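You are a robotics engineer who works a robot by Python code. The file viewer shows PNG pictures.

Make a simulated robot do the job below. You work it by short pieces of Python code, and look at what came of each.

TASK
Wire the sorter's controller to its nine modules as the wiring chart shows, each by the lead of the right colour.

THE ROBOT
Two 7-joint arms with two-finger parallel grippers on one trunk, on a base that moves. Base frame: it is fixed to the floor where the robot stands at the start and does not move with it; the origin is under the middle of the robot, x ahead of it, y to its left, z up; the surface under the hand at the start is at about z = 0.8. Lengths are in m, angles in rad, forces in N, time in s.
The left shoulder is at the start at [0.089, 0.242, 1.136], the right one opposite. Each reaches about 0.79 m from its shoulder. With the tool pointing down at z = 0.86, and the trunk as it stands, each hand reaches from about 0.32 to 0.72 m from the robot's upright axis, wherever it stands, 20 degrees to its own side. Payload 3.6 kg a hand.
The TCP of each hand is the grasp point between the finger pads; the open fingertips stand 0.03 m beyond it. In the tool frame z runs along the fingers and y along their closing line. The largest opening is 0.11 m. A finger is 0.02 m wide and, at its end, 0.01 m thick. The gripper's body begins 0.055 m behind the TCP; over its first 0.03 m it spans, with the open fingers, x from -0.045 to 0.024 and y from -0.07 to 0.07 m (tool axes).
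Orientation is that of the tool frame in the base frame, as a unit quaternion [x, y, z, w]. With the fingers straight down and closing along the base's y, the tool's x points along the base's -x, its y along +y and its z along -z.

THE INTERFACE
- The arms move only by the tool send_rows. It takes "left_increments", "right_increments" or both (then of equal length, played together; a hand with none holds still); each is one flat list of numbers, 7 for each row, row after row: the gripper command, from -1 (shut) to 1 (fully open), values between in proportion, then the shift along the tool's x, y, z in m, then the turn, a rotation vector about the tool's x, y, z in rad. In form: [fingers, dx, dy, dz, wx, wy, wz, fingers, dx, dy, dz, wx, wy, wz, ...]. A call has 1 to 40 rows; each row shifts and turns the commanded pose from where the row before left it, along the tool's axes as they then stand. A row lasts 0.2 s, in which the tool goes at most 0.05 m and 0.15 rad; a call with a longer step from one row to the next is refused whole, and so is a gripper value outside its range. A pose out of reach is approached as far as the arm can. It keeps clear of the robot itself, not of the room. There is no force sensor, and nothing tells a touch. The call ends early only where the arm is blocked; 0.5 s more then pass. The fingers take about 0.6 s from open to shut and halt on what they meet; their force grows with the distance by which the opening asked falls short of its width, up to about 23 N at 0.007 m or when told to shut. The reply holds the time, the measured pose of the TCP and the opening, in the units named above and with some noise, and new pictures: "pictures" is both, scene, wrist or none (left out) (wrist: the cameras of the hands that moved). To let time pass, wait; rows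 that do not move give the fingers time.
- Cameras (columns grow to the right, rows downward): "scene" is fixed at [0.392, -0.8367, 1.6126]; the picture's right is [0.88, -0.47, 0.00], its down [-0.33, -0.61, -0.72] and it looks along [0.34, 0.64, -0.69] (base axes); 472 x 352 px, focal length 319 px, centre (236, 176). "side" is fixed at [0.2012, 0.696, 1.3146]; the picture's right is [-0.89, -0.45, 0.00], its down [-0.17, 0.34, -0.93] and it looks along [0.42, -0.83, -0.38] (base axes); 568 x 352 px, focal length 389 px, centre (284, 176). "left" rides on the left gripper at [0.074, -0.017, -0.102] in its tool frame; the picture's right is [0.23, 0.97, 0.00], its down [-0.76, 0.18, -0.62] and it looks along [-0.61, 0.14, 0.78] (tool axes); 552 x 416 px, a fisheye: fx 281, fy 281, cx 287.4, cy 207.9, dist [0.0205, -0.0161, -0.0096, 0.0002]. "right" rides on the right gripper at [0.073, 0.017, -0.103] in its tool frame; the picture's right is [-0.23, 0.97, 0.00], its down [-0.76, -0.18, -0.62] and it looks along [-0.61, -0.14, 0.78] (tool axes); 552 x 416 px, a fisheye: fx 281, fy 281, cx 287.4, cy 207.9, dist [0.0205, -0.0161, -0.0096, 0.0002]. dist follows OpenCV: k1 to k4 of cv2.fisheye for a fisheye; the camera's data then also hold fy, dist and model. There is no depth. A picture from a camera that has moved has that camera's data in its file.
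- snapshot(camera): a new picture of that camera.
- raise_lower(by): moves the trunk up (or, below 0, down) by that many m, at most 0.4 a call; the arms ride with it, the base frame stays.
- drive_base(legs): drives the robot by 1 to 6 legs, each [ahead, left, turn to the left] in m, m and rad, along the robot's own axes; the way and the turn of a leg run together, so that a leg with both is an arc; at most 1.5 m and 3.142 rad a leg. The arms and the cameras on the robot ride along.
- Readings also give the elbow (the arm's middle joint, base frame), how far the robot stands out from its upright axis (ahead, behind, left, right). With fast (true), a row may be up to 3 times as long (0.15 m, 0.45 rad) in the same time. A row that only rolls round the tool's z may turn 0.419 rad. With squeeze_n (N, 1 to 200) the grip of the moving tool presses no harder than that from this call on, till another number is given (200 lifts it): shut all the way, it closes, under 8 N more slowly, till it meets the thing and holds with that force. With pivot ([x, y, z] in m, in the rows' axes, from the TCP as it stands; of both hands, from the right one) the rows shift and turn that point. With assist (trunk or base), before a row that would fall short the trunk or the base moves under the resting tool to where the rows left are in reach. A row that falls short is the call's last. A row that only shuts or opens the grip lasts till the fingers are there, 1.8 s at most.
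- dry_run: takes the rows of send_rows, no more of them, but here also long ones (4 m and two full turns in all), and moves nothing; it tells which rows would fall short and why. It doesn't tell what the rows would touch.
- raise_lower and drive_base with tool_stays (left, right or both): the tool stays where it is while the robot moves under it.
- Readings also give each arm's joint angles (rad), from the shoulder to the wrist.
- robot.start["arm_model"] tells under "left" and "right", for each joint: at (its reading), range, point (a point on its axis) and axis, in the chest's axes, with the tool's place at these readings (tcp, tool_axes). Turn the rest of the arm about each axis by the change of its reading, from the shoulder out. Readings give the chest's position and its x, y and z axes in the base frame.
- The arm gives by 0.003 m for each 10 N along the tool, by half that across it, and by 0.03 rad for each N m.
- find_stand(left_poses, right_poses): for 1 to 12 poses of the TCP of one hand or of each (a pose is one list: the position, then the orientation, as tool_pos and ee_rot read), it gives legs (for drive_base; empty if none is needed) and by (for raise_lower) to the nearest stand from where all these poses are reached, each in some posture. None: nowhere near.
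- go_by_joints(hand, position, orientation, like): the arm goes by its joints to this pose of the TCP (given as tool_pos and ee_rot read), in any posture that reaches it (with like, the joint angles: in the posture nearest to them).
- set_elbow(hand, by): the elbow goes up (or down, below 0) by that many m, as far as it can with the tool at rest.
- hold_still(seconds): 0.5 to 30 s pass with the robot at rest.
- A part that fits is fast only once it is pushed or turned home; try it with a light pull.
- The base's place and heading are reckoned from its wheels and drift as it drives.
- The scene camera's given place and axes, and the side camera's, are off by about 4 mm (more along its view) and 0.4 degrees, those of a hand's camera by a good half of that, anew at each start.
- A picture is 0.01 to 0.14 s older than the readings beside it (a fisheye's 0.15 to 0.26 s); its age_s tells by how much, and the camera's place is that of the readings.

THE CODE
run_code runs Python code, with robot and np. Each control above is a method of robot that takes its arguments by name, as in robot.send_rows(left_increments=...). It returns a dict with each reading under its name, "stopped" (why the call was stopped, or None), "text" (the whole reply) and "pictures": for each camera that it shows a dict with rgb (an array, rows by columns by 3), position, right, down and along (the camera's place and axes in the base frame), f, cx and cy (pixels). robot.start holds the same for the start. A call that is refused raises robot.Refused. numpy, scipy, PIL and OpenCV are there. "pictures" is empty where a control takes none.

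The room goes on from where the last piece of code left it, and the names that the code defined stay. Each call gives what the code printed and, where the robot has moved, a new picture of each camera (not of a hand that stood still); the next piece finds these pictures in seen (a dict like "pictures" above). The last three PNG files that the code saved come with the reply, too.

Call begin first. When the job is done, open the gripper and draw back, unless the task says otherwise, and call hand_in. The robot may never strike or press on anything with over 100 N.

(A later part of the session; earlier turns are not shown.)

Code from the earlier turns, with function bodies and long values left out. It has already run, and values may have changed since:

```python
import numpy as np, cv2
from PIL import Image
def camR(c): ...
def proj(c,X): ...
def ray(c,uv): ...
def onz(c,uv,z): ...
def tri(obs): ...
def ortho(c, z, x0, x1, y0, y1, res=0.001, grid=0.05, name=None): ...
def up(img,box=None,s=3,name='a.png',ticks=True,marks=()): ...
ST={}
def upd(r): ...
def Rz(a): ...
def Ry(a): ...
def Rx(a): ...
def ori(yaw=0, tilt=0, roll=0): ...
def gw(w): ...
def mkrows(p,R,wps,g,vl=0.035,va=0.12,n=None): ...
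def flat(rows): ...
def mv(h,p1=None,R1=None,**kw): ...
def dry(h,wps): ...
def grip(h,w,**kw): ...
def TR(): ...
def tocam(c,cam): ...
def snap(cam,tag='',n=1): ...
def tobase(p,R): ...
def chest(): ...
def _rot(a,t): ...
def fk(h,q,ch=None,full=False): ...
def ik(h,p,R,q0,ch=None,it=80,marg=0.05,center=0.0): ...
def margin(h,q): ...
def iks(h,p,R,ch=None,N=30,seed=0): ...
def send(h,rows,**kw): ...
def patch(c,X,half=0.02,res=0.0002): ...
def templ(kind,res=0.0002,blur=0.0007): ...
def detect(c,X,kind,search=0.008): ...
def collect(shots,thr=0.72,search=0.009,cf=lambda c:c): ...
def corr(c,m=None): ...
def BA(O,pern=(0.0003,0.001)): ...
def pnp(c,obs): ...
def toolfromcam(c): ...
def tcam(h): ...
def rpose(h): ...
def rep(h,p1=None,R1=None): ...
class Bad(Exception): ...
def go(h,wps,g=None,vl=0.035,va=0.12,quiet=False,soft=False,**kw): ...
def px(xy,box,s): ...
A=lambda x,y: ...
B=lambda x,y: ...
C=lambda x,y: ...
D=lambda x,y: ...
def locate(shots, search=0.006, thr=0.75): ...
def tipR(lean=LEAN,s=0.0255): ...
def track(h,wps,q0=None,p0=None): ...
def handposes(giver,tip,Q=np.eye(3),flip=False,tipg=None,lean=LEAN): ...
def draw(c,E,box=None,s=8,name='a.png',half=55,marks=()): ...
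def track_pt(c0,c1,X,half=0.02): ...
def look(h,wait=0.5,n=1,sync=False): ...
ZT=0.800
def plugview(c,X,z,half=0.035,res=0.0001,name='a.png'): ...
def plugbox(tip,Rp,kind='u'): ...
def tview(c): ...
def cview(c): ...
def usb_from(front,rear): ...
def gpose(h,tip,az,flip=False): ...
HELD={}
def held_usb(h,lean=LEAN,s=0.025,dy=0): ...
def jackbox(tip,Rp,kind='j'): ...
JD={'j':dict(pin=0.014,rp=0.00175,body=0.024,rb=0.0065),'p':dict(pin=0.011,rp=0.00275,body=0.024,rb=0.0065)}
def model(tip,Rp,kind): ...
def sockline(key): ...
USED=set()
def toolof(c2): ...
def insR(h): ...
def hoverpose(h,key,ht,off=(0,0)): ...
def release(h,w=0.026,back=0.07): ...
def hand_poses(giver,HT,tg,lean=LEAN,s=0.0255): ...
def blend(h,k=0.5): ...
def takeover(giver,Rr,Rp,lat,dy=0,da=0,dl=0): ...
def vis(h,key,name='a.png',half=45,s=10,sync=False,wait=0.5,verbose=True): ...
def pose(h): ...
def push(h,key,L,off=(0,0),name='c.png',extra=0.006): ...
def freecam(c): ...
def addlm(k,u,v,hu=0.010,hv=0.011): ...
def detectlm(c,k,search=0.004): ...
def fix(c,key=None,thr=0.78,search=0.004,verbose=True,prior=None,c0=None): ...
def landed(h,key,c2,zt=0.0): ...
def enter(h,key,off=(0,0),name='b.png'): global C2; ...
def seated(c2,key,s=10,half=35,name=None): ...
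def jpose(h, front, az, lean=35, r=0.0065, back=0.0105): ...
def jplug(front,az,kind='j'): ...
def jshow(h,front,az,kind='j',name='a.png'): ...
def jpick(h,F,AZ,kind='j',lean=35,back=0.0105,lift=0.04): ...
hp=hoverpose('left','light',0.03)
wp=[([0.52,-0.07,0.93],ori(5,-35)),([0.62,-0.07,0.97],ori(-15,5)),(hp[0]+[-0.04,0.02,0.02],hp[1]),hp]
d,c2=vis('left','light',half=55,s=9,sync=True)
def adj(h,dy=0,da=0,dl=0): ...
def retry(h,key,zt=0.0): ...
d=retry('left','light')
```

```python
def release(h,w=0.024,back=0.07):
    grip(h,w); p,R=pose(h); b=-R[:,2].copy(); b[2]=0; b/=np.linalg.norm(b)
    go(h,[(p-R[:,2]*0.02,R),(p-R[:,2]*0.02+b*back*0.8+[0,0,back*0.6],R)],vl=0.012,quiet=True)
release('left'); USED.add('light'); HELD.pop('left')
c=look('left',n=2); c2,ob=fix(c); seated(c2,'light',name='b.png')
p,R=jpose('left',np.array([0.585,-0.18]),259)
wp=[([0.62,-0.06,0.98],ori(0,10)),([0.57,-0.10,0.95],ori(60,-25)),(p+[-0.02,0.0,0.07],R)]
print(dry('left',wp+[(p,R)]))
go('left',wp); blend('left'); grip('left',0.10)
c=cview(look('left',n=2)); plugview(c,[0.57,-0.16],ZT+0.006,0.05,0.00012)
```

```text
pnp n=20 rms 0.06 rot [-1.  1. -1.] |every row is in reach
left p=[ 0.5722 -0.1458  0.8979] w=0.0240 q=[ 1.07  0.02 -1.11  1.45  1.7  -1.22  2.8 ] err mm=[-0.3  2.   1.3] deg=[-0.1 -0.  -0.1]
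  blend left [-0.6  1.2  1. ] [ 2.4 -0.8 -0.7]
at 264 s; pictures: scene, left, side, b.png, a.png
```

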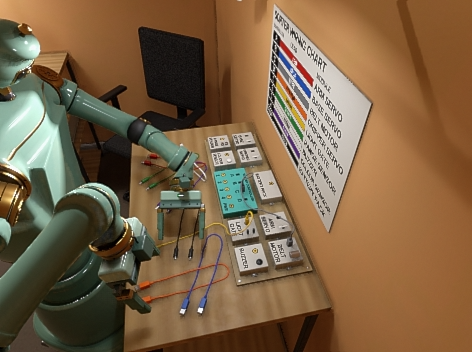

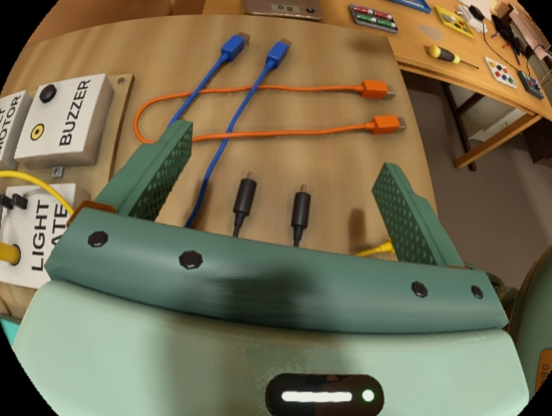

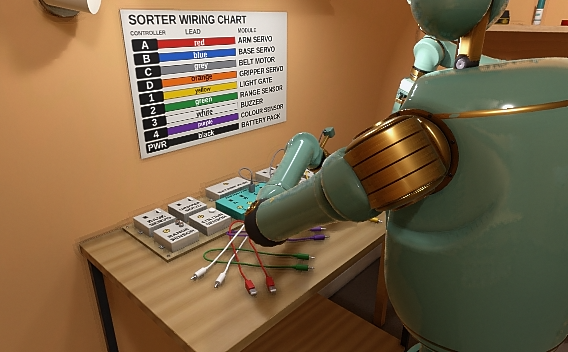

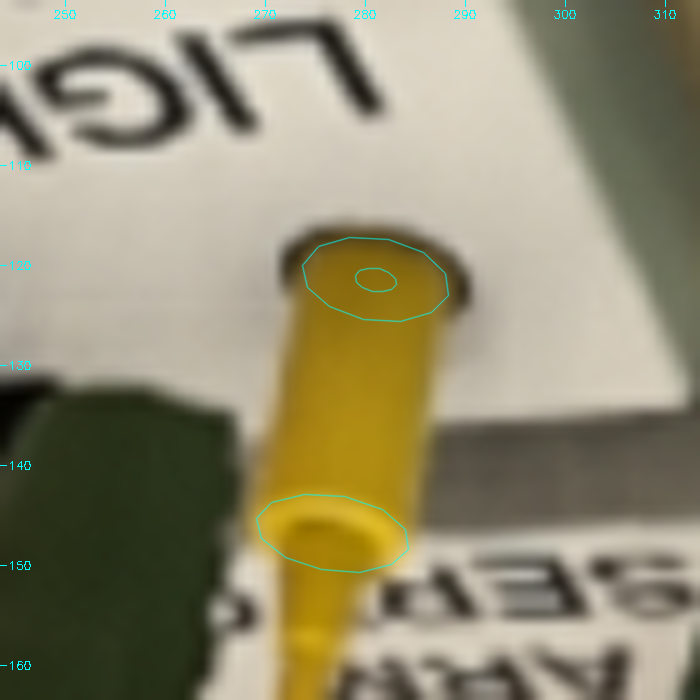

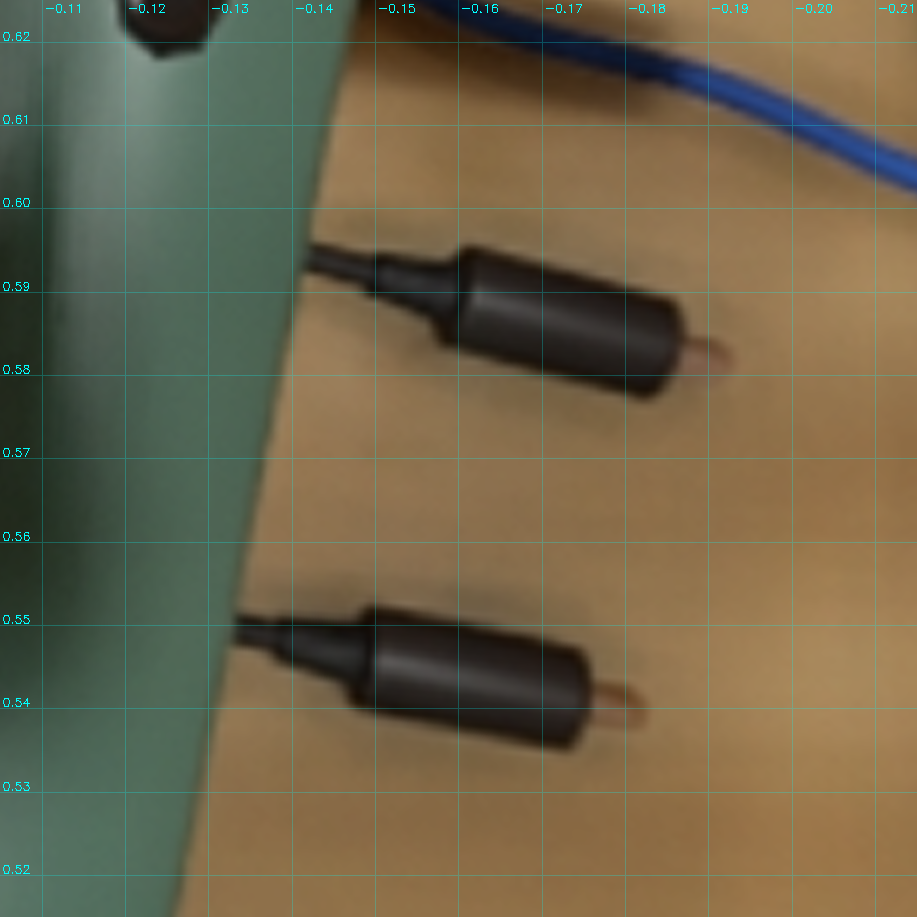

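```python
def armz(h):
    p,R,pts,axs=fk(h,ST[h+'_joint angles'],full=True); print(h,'elbow',pts[3].round(3),'wrist',pts[5].round(3))
armz('left')
JD['p']=dict(pin=0.009,rp=0.00275,body=0.025,rb=0.006)
F=np.array([0.5832,-0.1842]); AZ=255.4
p,R=jpose('left',F,AZ,r=0.006)
grip('left',0.026)
go('left',[(p+[0,0,0.03],R)]); armz('left'); c=jshow('left',F,AZ,'p')
```

```text
left elbow [0.471 0.259 0.952] wrist [0.602 0.007 1.006]
left p=[ 0.5929 -0.1535  0.8563] w=0.0259 q=[ 1.05 -0.06 -1.08  1.2   1.8  -1.25  2.54] err mm=[ 0.3 -0.6 -0.3] deg=[0.  0.3 0. ]
left elbow [0.466 0.235 0.949] wrist [ 0.631 -0.002  0.965]
at 266 s; pictures: scene, left, side, a.png
```

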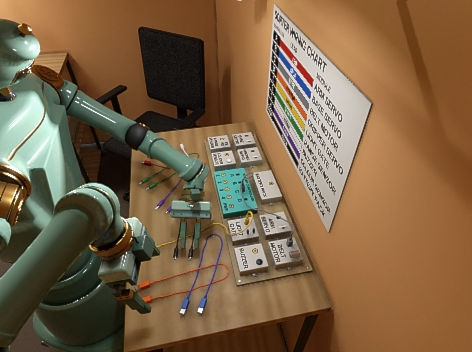

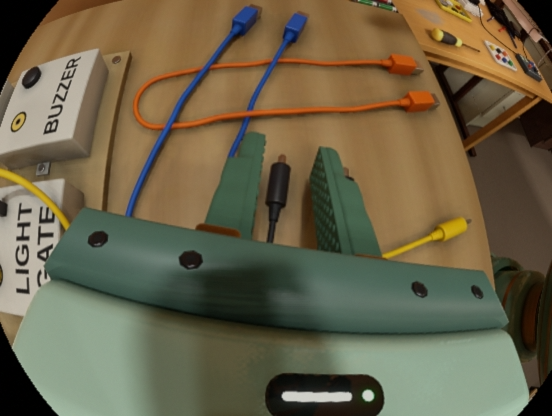

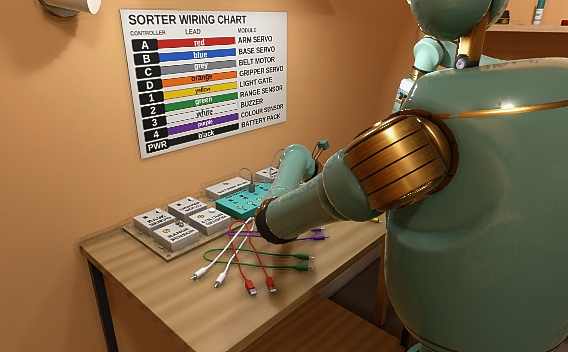

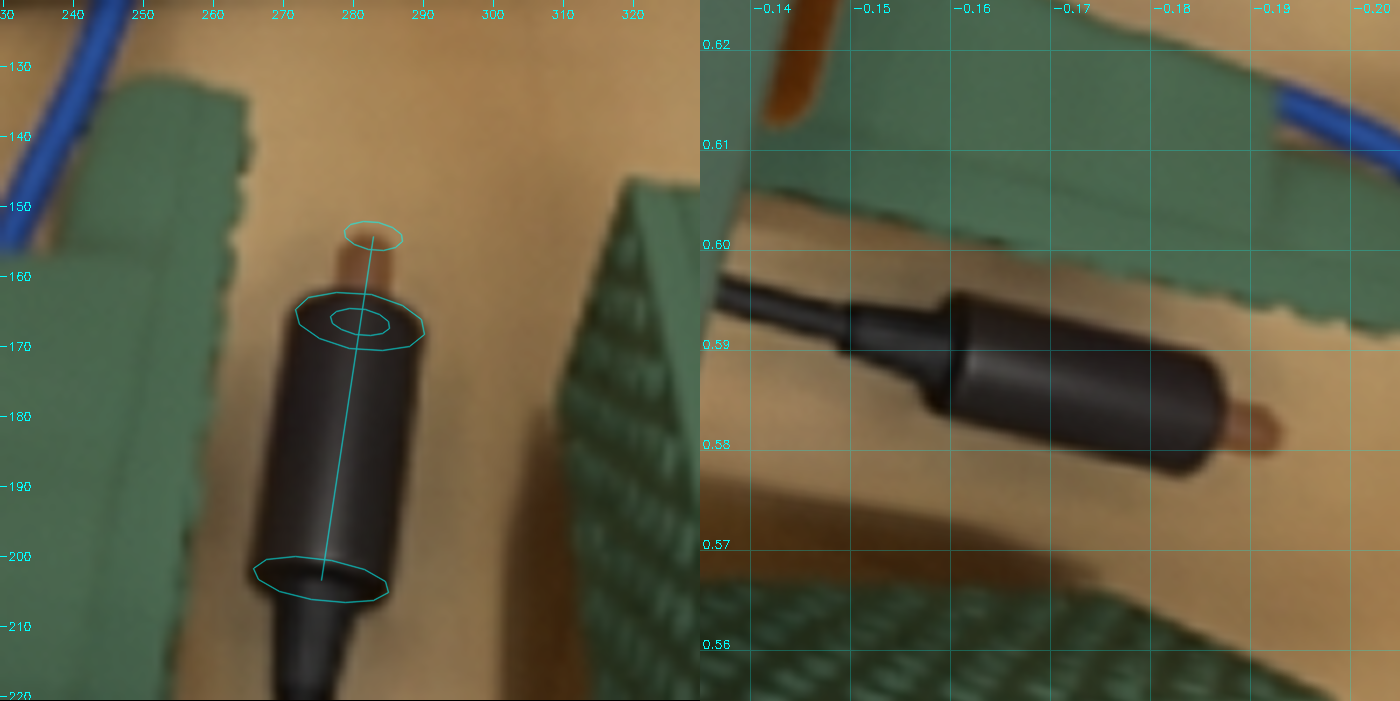

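```python
c=jpick('left',F+[0.0003,0.0002],AZ,'p'); adj('left',dl=0.002)
HELD['left']['yaw']=-10
hp=hoverpose('left','battery',0.025)
wp=[([0.62,-0.12,0.95],ori(60,-25)),([0.72,-0.06,1.01],ori(10,20)),(hp[0]+[-0.01,0,0.085],hp[1]),hp]
print(dry('left',wp))
```

```text
at pick [-0.4 -0.6 -1. ] [ 0.5 -0.2 -1.2]
width 0.0117
[0.007  0.0012 0.046 ] 0.0117
every row is in reach
at 271 s; pictures: scene, left, side, a.png
```

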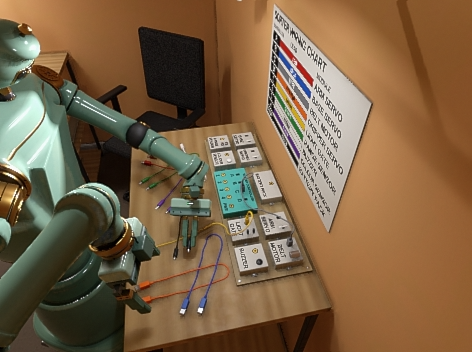

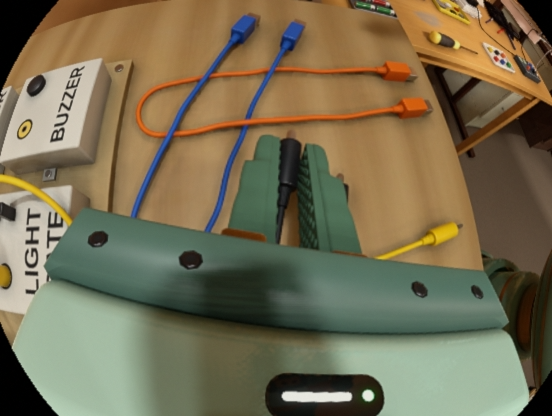

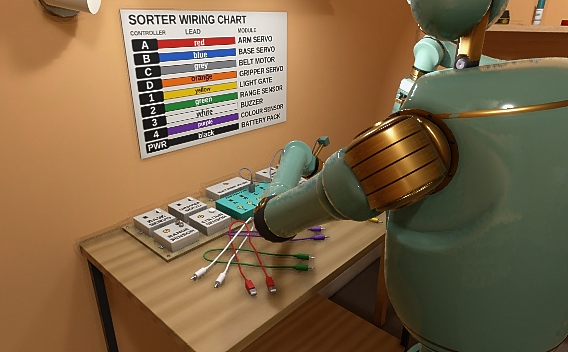

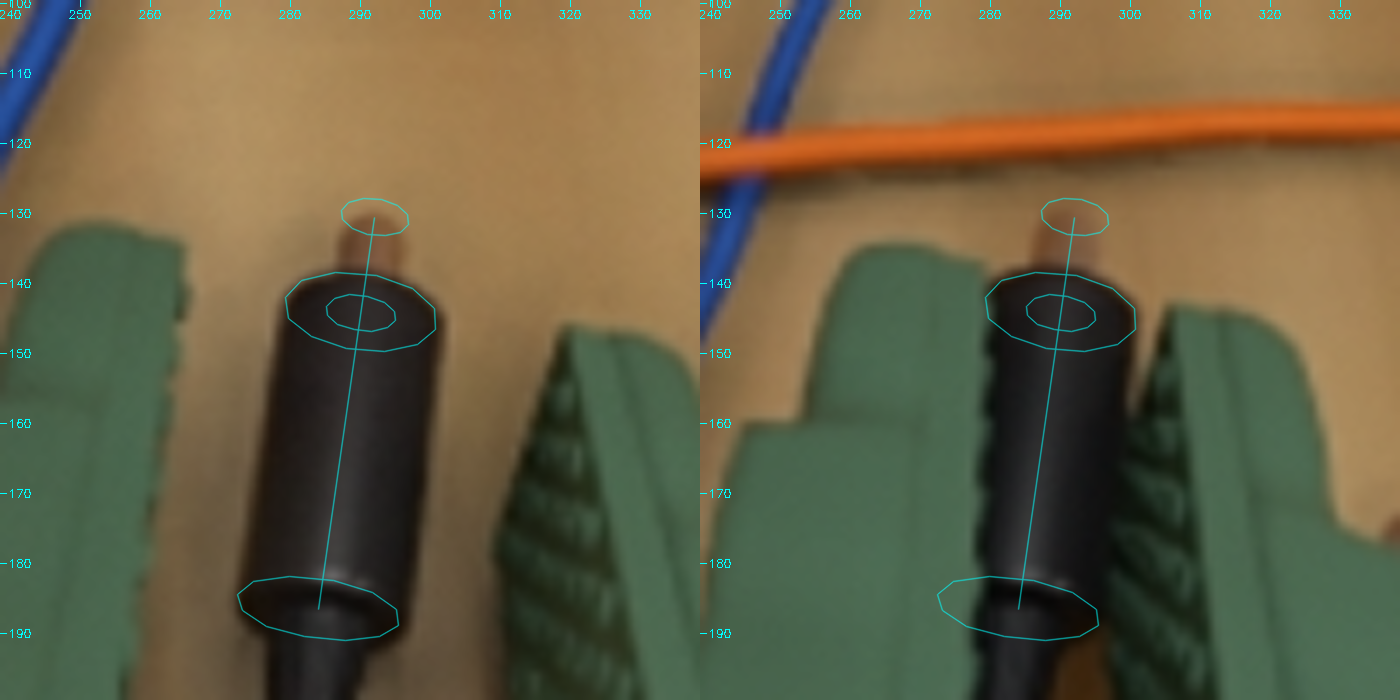

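```python
adj('left',dy=-0.0004,da=-0.0011)
go('left',wp,vl=0.025,va=0.1)
d,c2=vis('left','battery',half=55,s=9,sync=True)
```

```text
left p=[0.8688 0.0292 0.9037] w=0.0116 q=[ 1.54 -0.14 -1.3   0.57  1.2  -1.2   0.93] err mm=[-1.   0.4 -1.6] deg=[-0.   0.2 -0.1]
  pnp n=3 rms 0.02 rot [0. 1. 0.] | tip [-0.6 -1.1 25.4] cmd [-0.1 -0.4 26.1] read [-1.  -1.3 24.8] w 0.0116
at 280 s; pictures: scene, left, side, a.png
```

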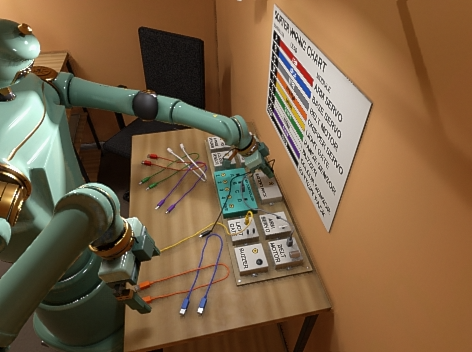

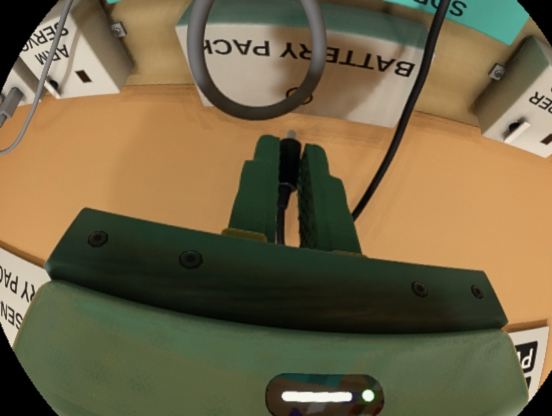

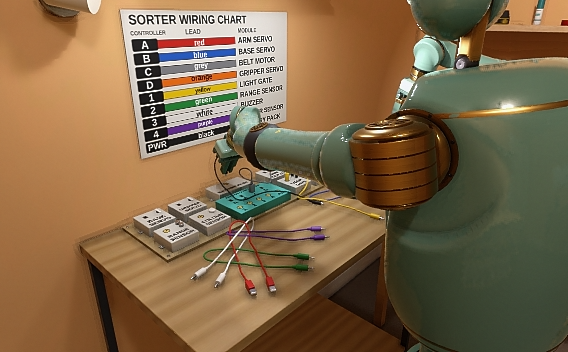

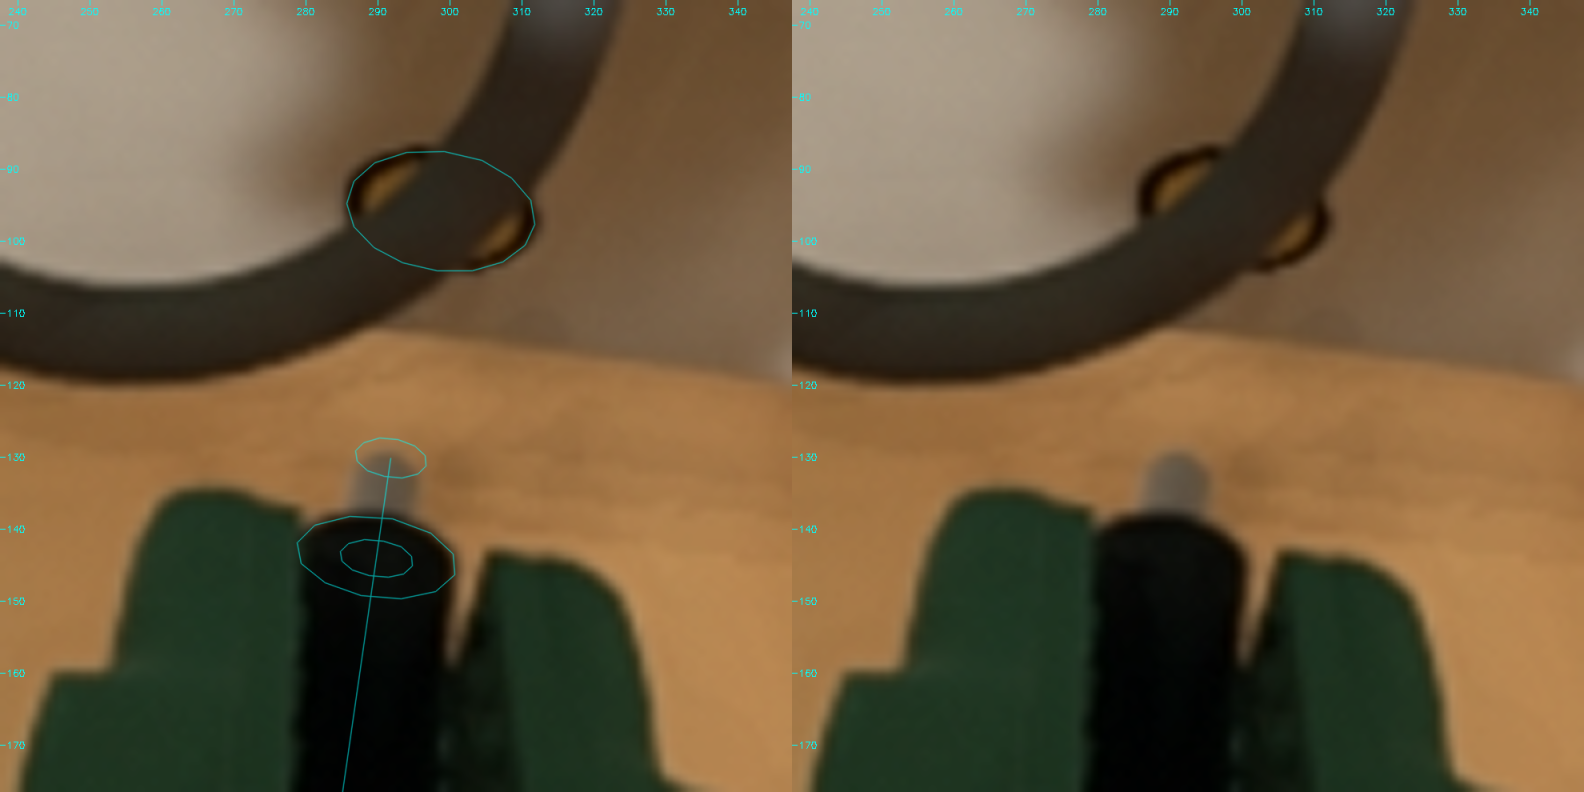

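```python
adj('left',dy=-0.0002)
d=enter('left','battery')
if d[2]<-0.003: print(push('left','battery',0.009,extra=0.007))
```

```text
pnp n=4 rms 0.07 rot [-0.  1.  1.] | tip [ 1.4 -0.3  4.1] cmd [0. 0. 4.] read [0.  0.2 5.3] w 0.0116
  pnp n=3 rms 0.03 rot [0. 3. 1.] | tip [-0.5  0.6  2.3] cmd [0. 0. 3.] read [-1.9  1.1  3. ] w 0.0116
  pnp n=3 rms 0.04 rot [-0.  3.  1.] | tip [ 0.5 -0.  -2.2] cmd [ 0.   0.  -4.5] read [-0.2  0.  -2.2] w 0.0112
at 292 s; pictures: scene, left, side, b.png
```

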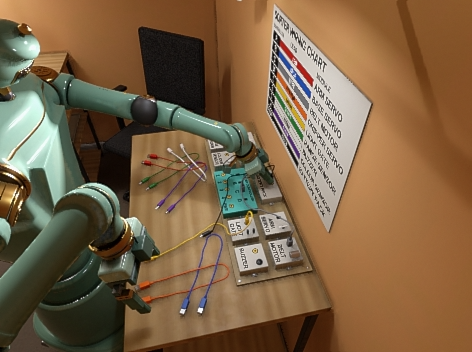

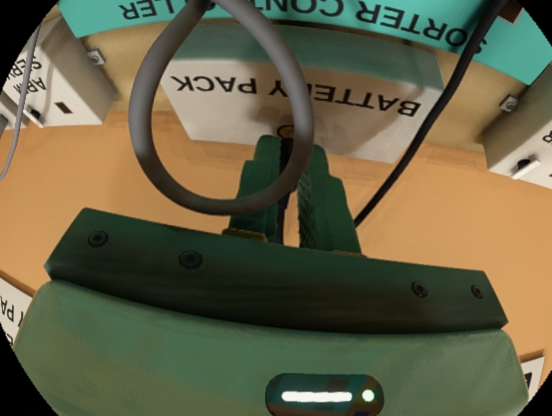

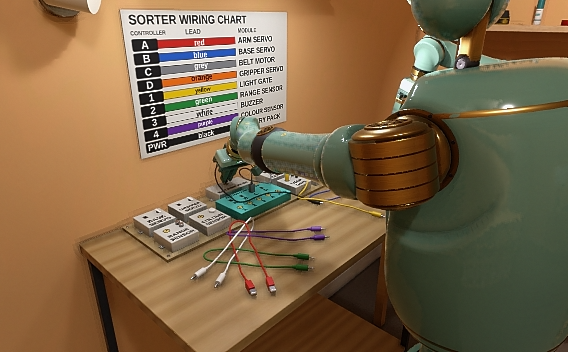

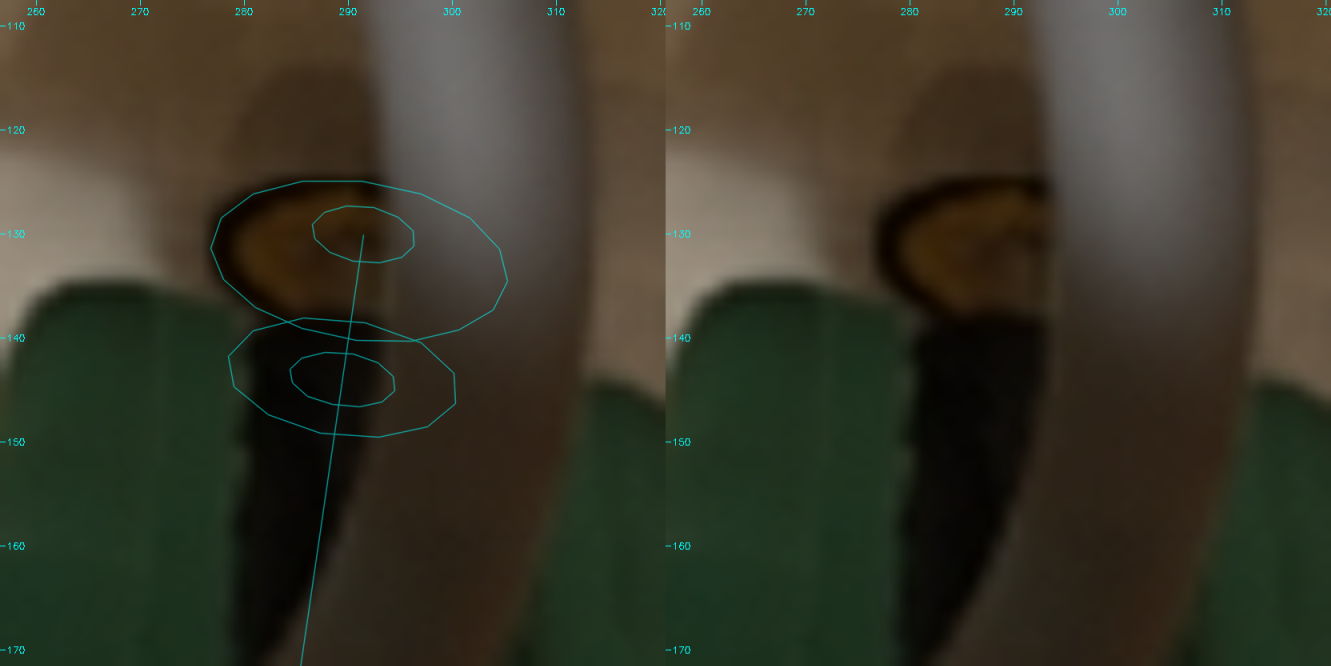

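```python
go('left',[hoverpose('left','battery',-0.007)],vl=0.001,quiet=True)
d,c2=vis('left','battery','a.png',half=40,s=10)
s_=look('side',n=4); up(s_,(200,130,290,220),10,'b.png')
```

```text
pnp n=3 rms 0.03 rot [0. 4. 1.] | tip [ 0.5  0.  -3.8] cmd [ 0.  0. -7.] read [-1.  -0.5 -2.8] w 0.0112
at 294 s; pictures: scene, side, a.png, b.png
```

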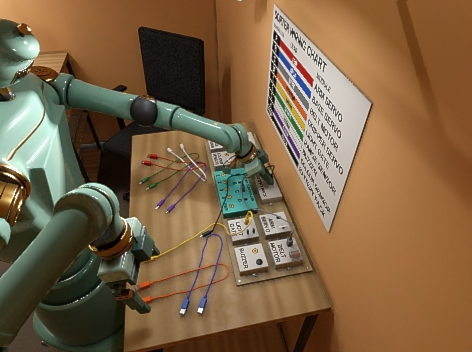

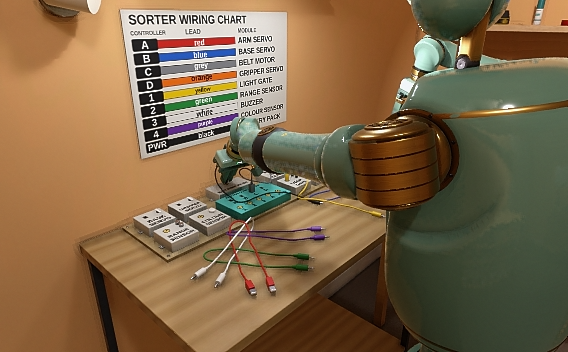

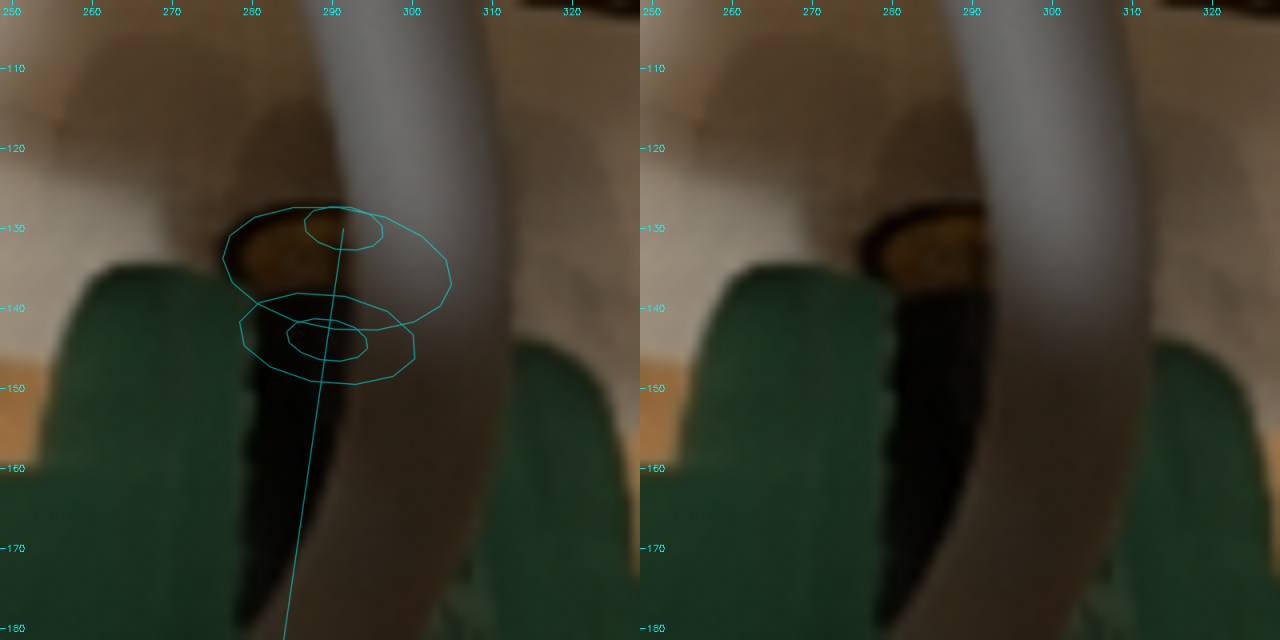

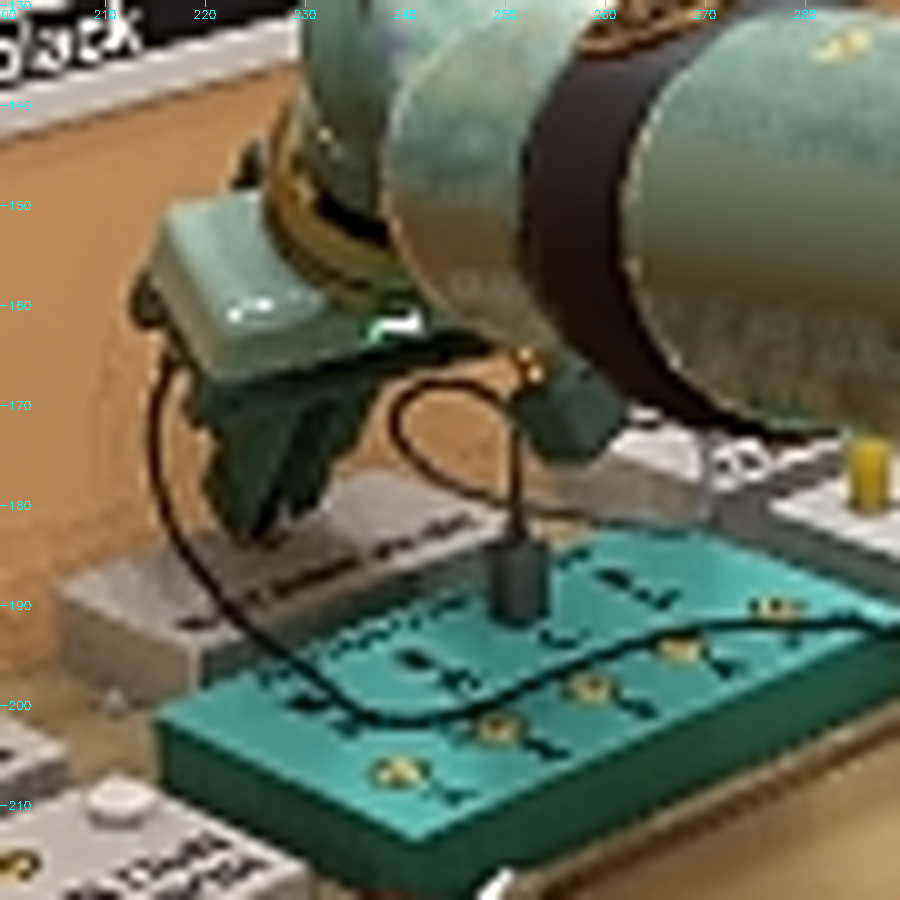

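```python
print(push('left','battery',0.009,extra=0.007))
```

```text
pnp n=3 rms 0.03 rot [-0.  3.  2.] | tip [ 0.5 -0.  -4.3] cmd [ 0.  0. -9.] read [-0.9 -0.5 -4.2] w 0.0112
  pnp n=3 rms 0.04 rot [-0.  3.  2.] | tip [ 0.5 -0.  -4.8] cmd [  0.   0. -10.] read [-1.4 -0.5 -4.8] w 0.0112
  pnp n=5 rms 0.05 rot [-5.  2.  1.] | tip [ 0.7 -0.1 -8.5] cmd [  0.   0. -13.] read [-0.4 -0.  -8.7] w 0.0112
  pnp n=5 rms 0.07 rot [-3.  4.  2.] | tip [ 0.7 -0.1 -9.4] cmd [  0.   0. -16.] read [ 0.  -0.2 -9.1] w 0.0112
  pnp n=4 rms 0.03 rot [-0.  2. -0.] | tip [ 0.7 -0.1 -9.3] cmd [ 0.   0.  -7.4] read [ -0.4   1.  -10.2] w 0.0112
pushed to -9.4, under a light pull -9.3
True
at 301 s; pictures: scene, left, side, c.png
```

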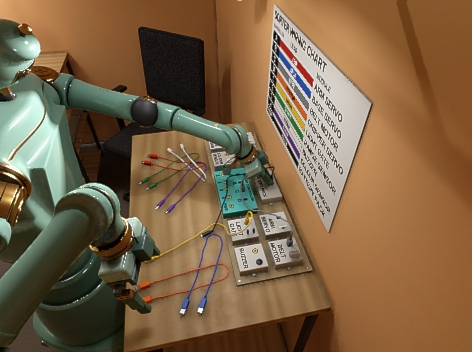

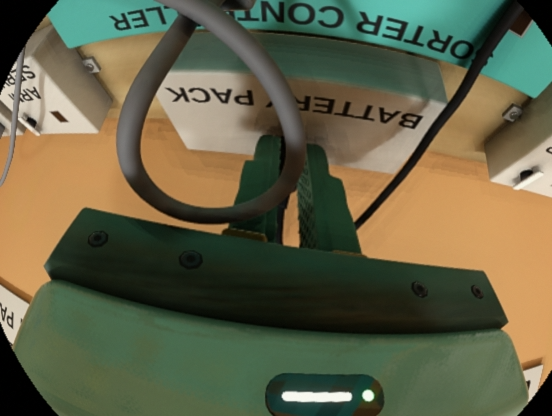

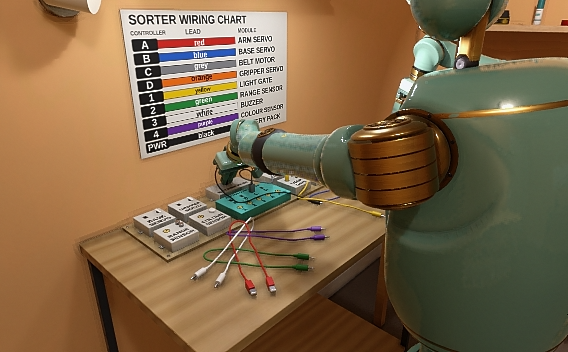

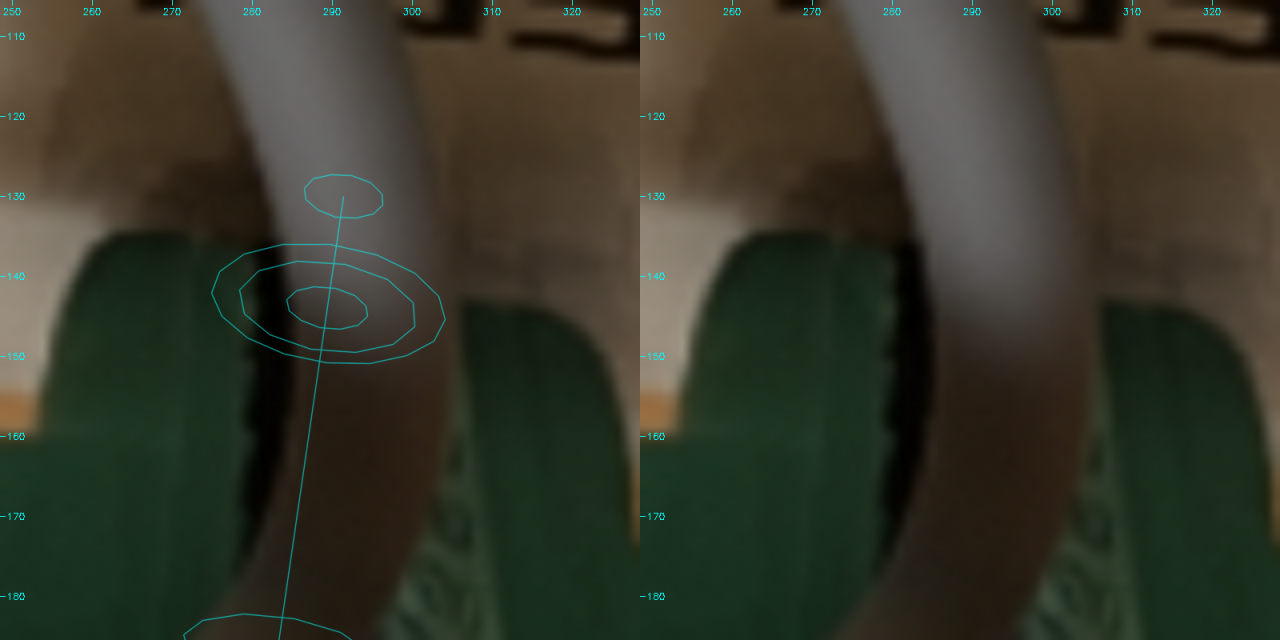

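```python
go('left',[hoverpose('left','battery',-0.0175)],vl=0.002,quiet=True); d,c2=vis('left','battery',None)
go('left',[hoverpose('left','battery',-0.0093)],vl=0.002,quiet=True)
grip('left',0.026); p,R=pose('left'); USED.add('battery'); HELD.pop('left')
go('left',[(p-R[:,2]*0.035,R),(p-R[:,2]*0.035+[-0.015,0,0.07],R)],vl=0.012)
c=look('left',n=2); c2,ob=fix(c); seated(c2,'battery',name='a.png')
go('left',[([0.68,0.05,1.03],ori(0,15))]); grip('left',0.11); c=look('left',n=2); up(c,(0,0,552,260),2.5,'b.png')
```

```text
pnp n=5 rms 0.07 rot [-9.  3.  2.] | tip [ 0.8 -0.1 -9.4] cmd [  0.    0.  -17.5] read [ -1.1  -0.3 -10.1] w 0.0112
left p=[0.8345 0.0314 0.9676] w=0.0264 q=[ 1.6   0.04 -1.3   1.01  1.3  -1.49  1.22] err mm=[-0.7 -1.6 -0.9] deg=[-0.1  0.2 -0. ]
  pnp n=6 rms 0.09 rot [ 0. -0. -1.] |left p=[0.6818 0.0506 1.0292] w=0.0264 q=[ 1.8   0.21 -1.38  1.52  2.05 -2.1   1.99] err mm=[ 1.8  0.6 -0.8] deg=[-0.4 -0.1 -0.3]
at 310 s; pictures: scene, left, side, a.png, b.png
```

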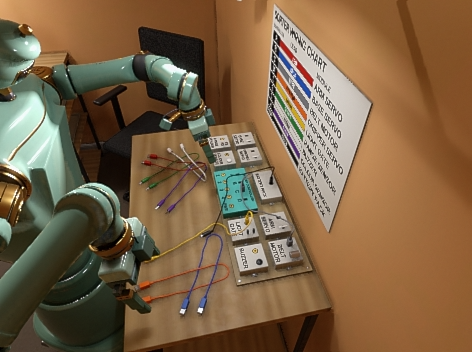

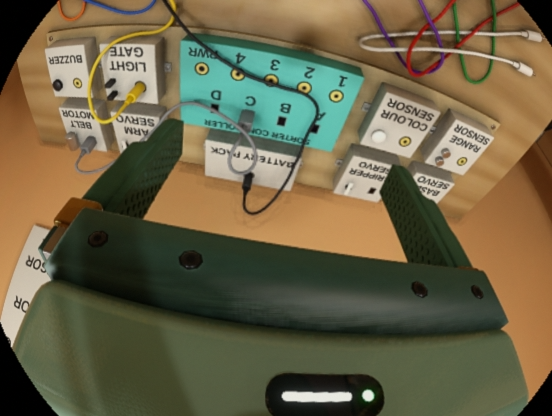

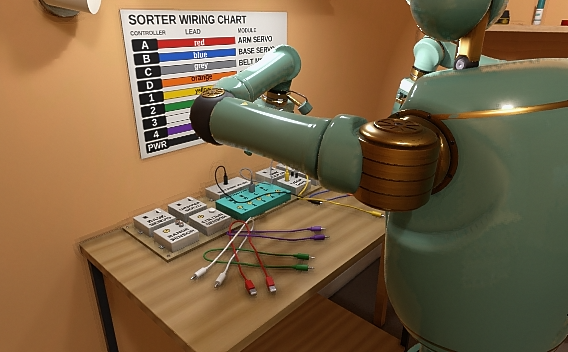

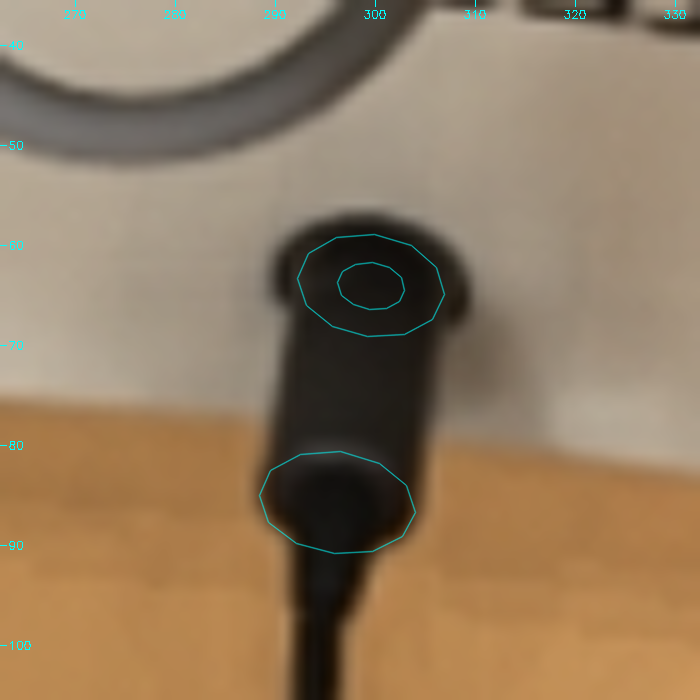

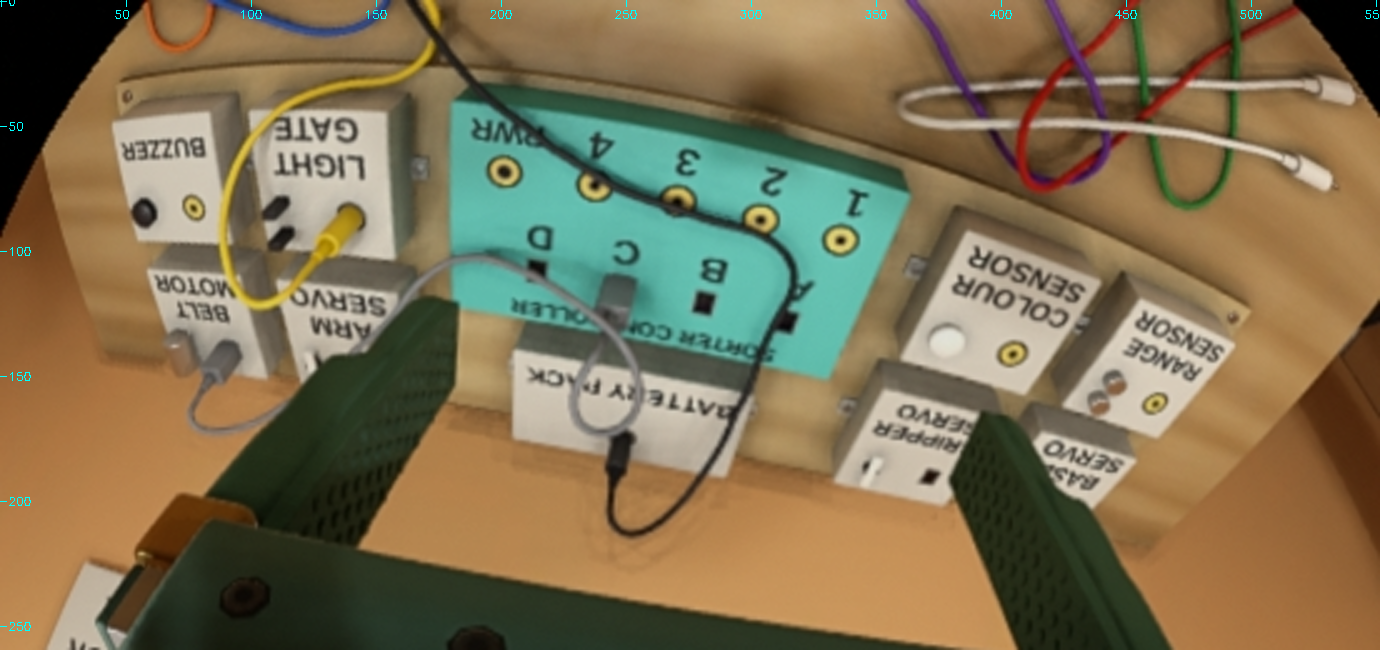

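```python
go('left',[([0.55,0.30,1.02],ori(-10,15))])
wp=[([0.55,-0.25,1.03],ori(-70,0)),([0.60,-0.16,0.96],ori(-135,0))]
print(dry('right',wp)); go('right',wp); blend('right')
c=cview(look('right',n=2)); ortho(c,ZT+0.005,0.40,0.72,-0.36,0.04,0.0003,grid=0.02,name='a.png')
```

```text
left p=[0.5506 0.3009 1.0201] w=0.1100 q=[ 1.66  1.18 -1.21  2.35  2.17 -2.01  1.64] err mm=[0.6 0.9 0.1] deg=[-0.1 -0.3 -0.2]
every row is in reach
right p=[ 0.5995 -0.1584  0.9615] w=0.1097 q=[ 2.02  0.8  -1.82  1.97 -1.97  1.74 -0.18] err mm=[-0.5  1.6  1.5] deg=[-0.1  0.4 -0.4]
  blend right [-0.3  1.6  0.4] [-1.5  8.8 -4.4]
at 318 s; pictures: scene, right, left, side, a.png
```

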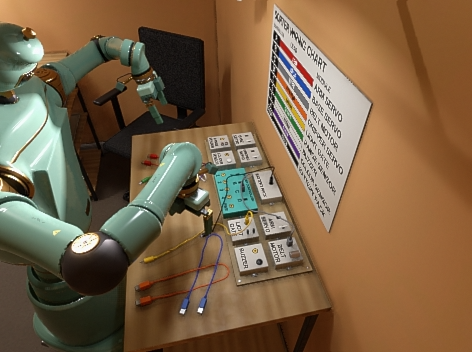

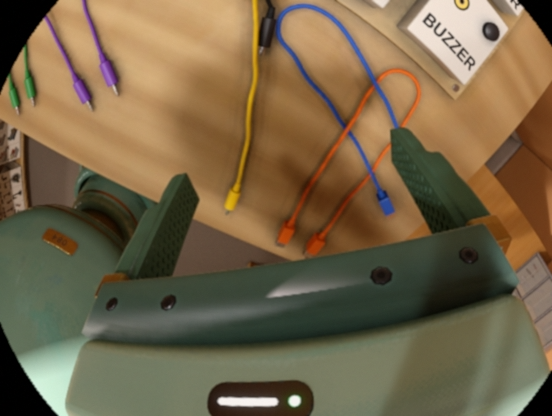

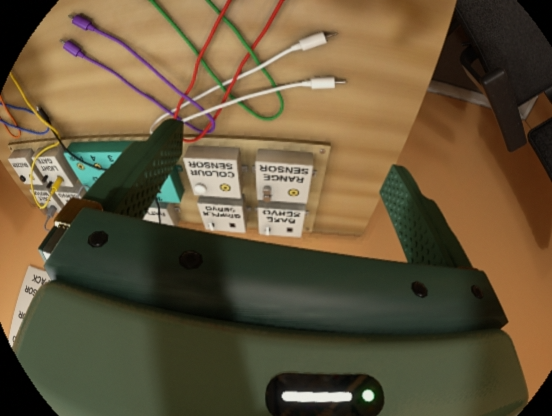

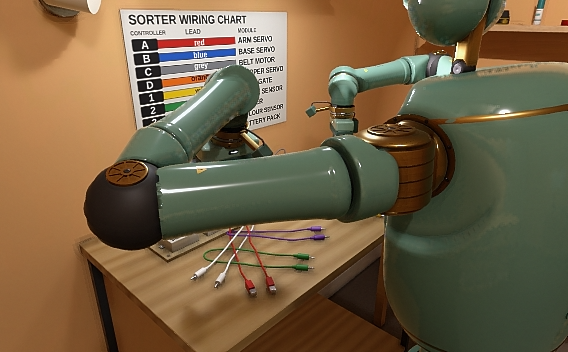

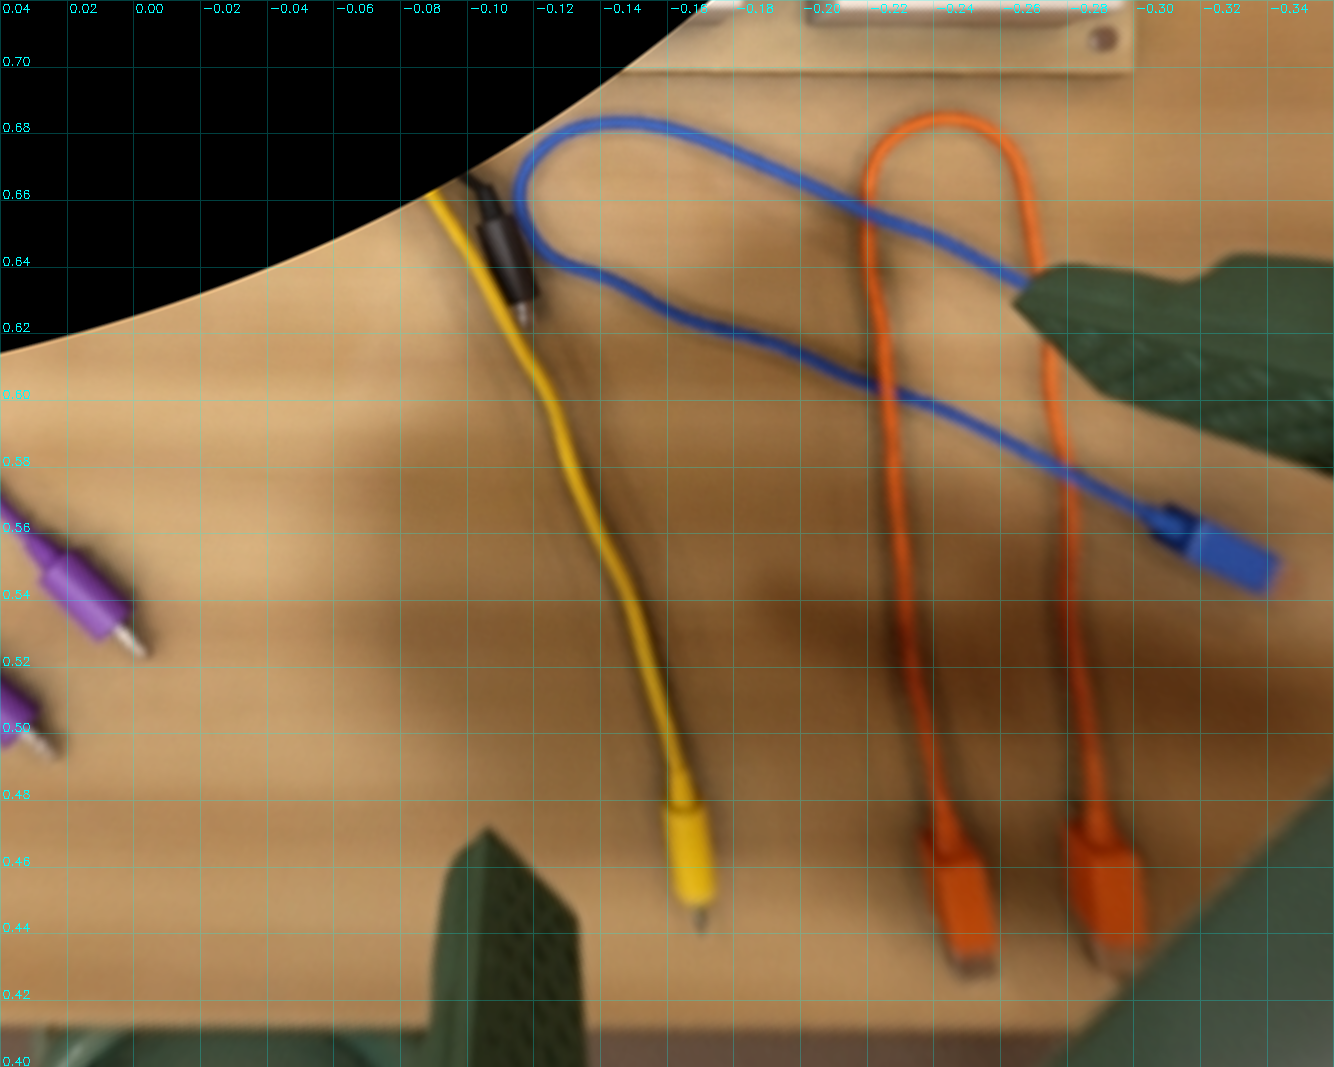

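```python
go('right',[([0.69,-0.08,0.99],ori(-150,5))]); v1,_=fix(look('right',n=2))
go('right',[([0.66,-0.02,0.96],ori(-60,15))]); v2,_=fix(look('right',n=2))
A_=ortho(v1,0.8405,0.62,0.84,-0.16,0.13,0.0004,grid=0.02); B_=ortho(v2,0.8405,0.62,0.84,-0.16,0.13,0.0004,grid=0.02)
Image.fromarray(np.hstack([A_,B_])).save('a.png'); print(v1['position'],v2['position'])
```

```text
right p=[ 0.6897 -0.0803  0.9921] w=0.1097 q=[ 2.02  0.37 -1.81  1.37 -1.88  1.89 -0.17] err mm=[-0.3 -0.3  2.1] deg=[-0.1  0.2 -0. ]
  pnp n=7 rms 0.05 rot [ 0. -1.  2.] |right p=[ 0.6603 -0.0184  0.9616] w=0.1097 q=[ 2.11  0.17 -1.98  1.55 -1.94  1.72 -1.32] err mm=[0.3 1.6 1.6] deg=[-0.3 -0.3 -0.2]
  pnp n=5 rms 0.12 rot [-2.  0.  1.] |[ 0.7703 -0.0526  1.0861] [0.6284 0.072  1.0412]
at 323 s; pictures: scene, right, side, a.png
```

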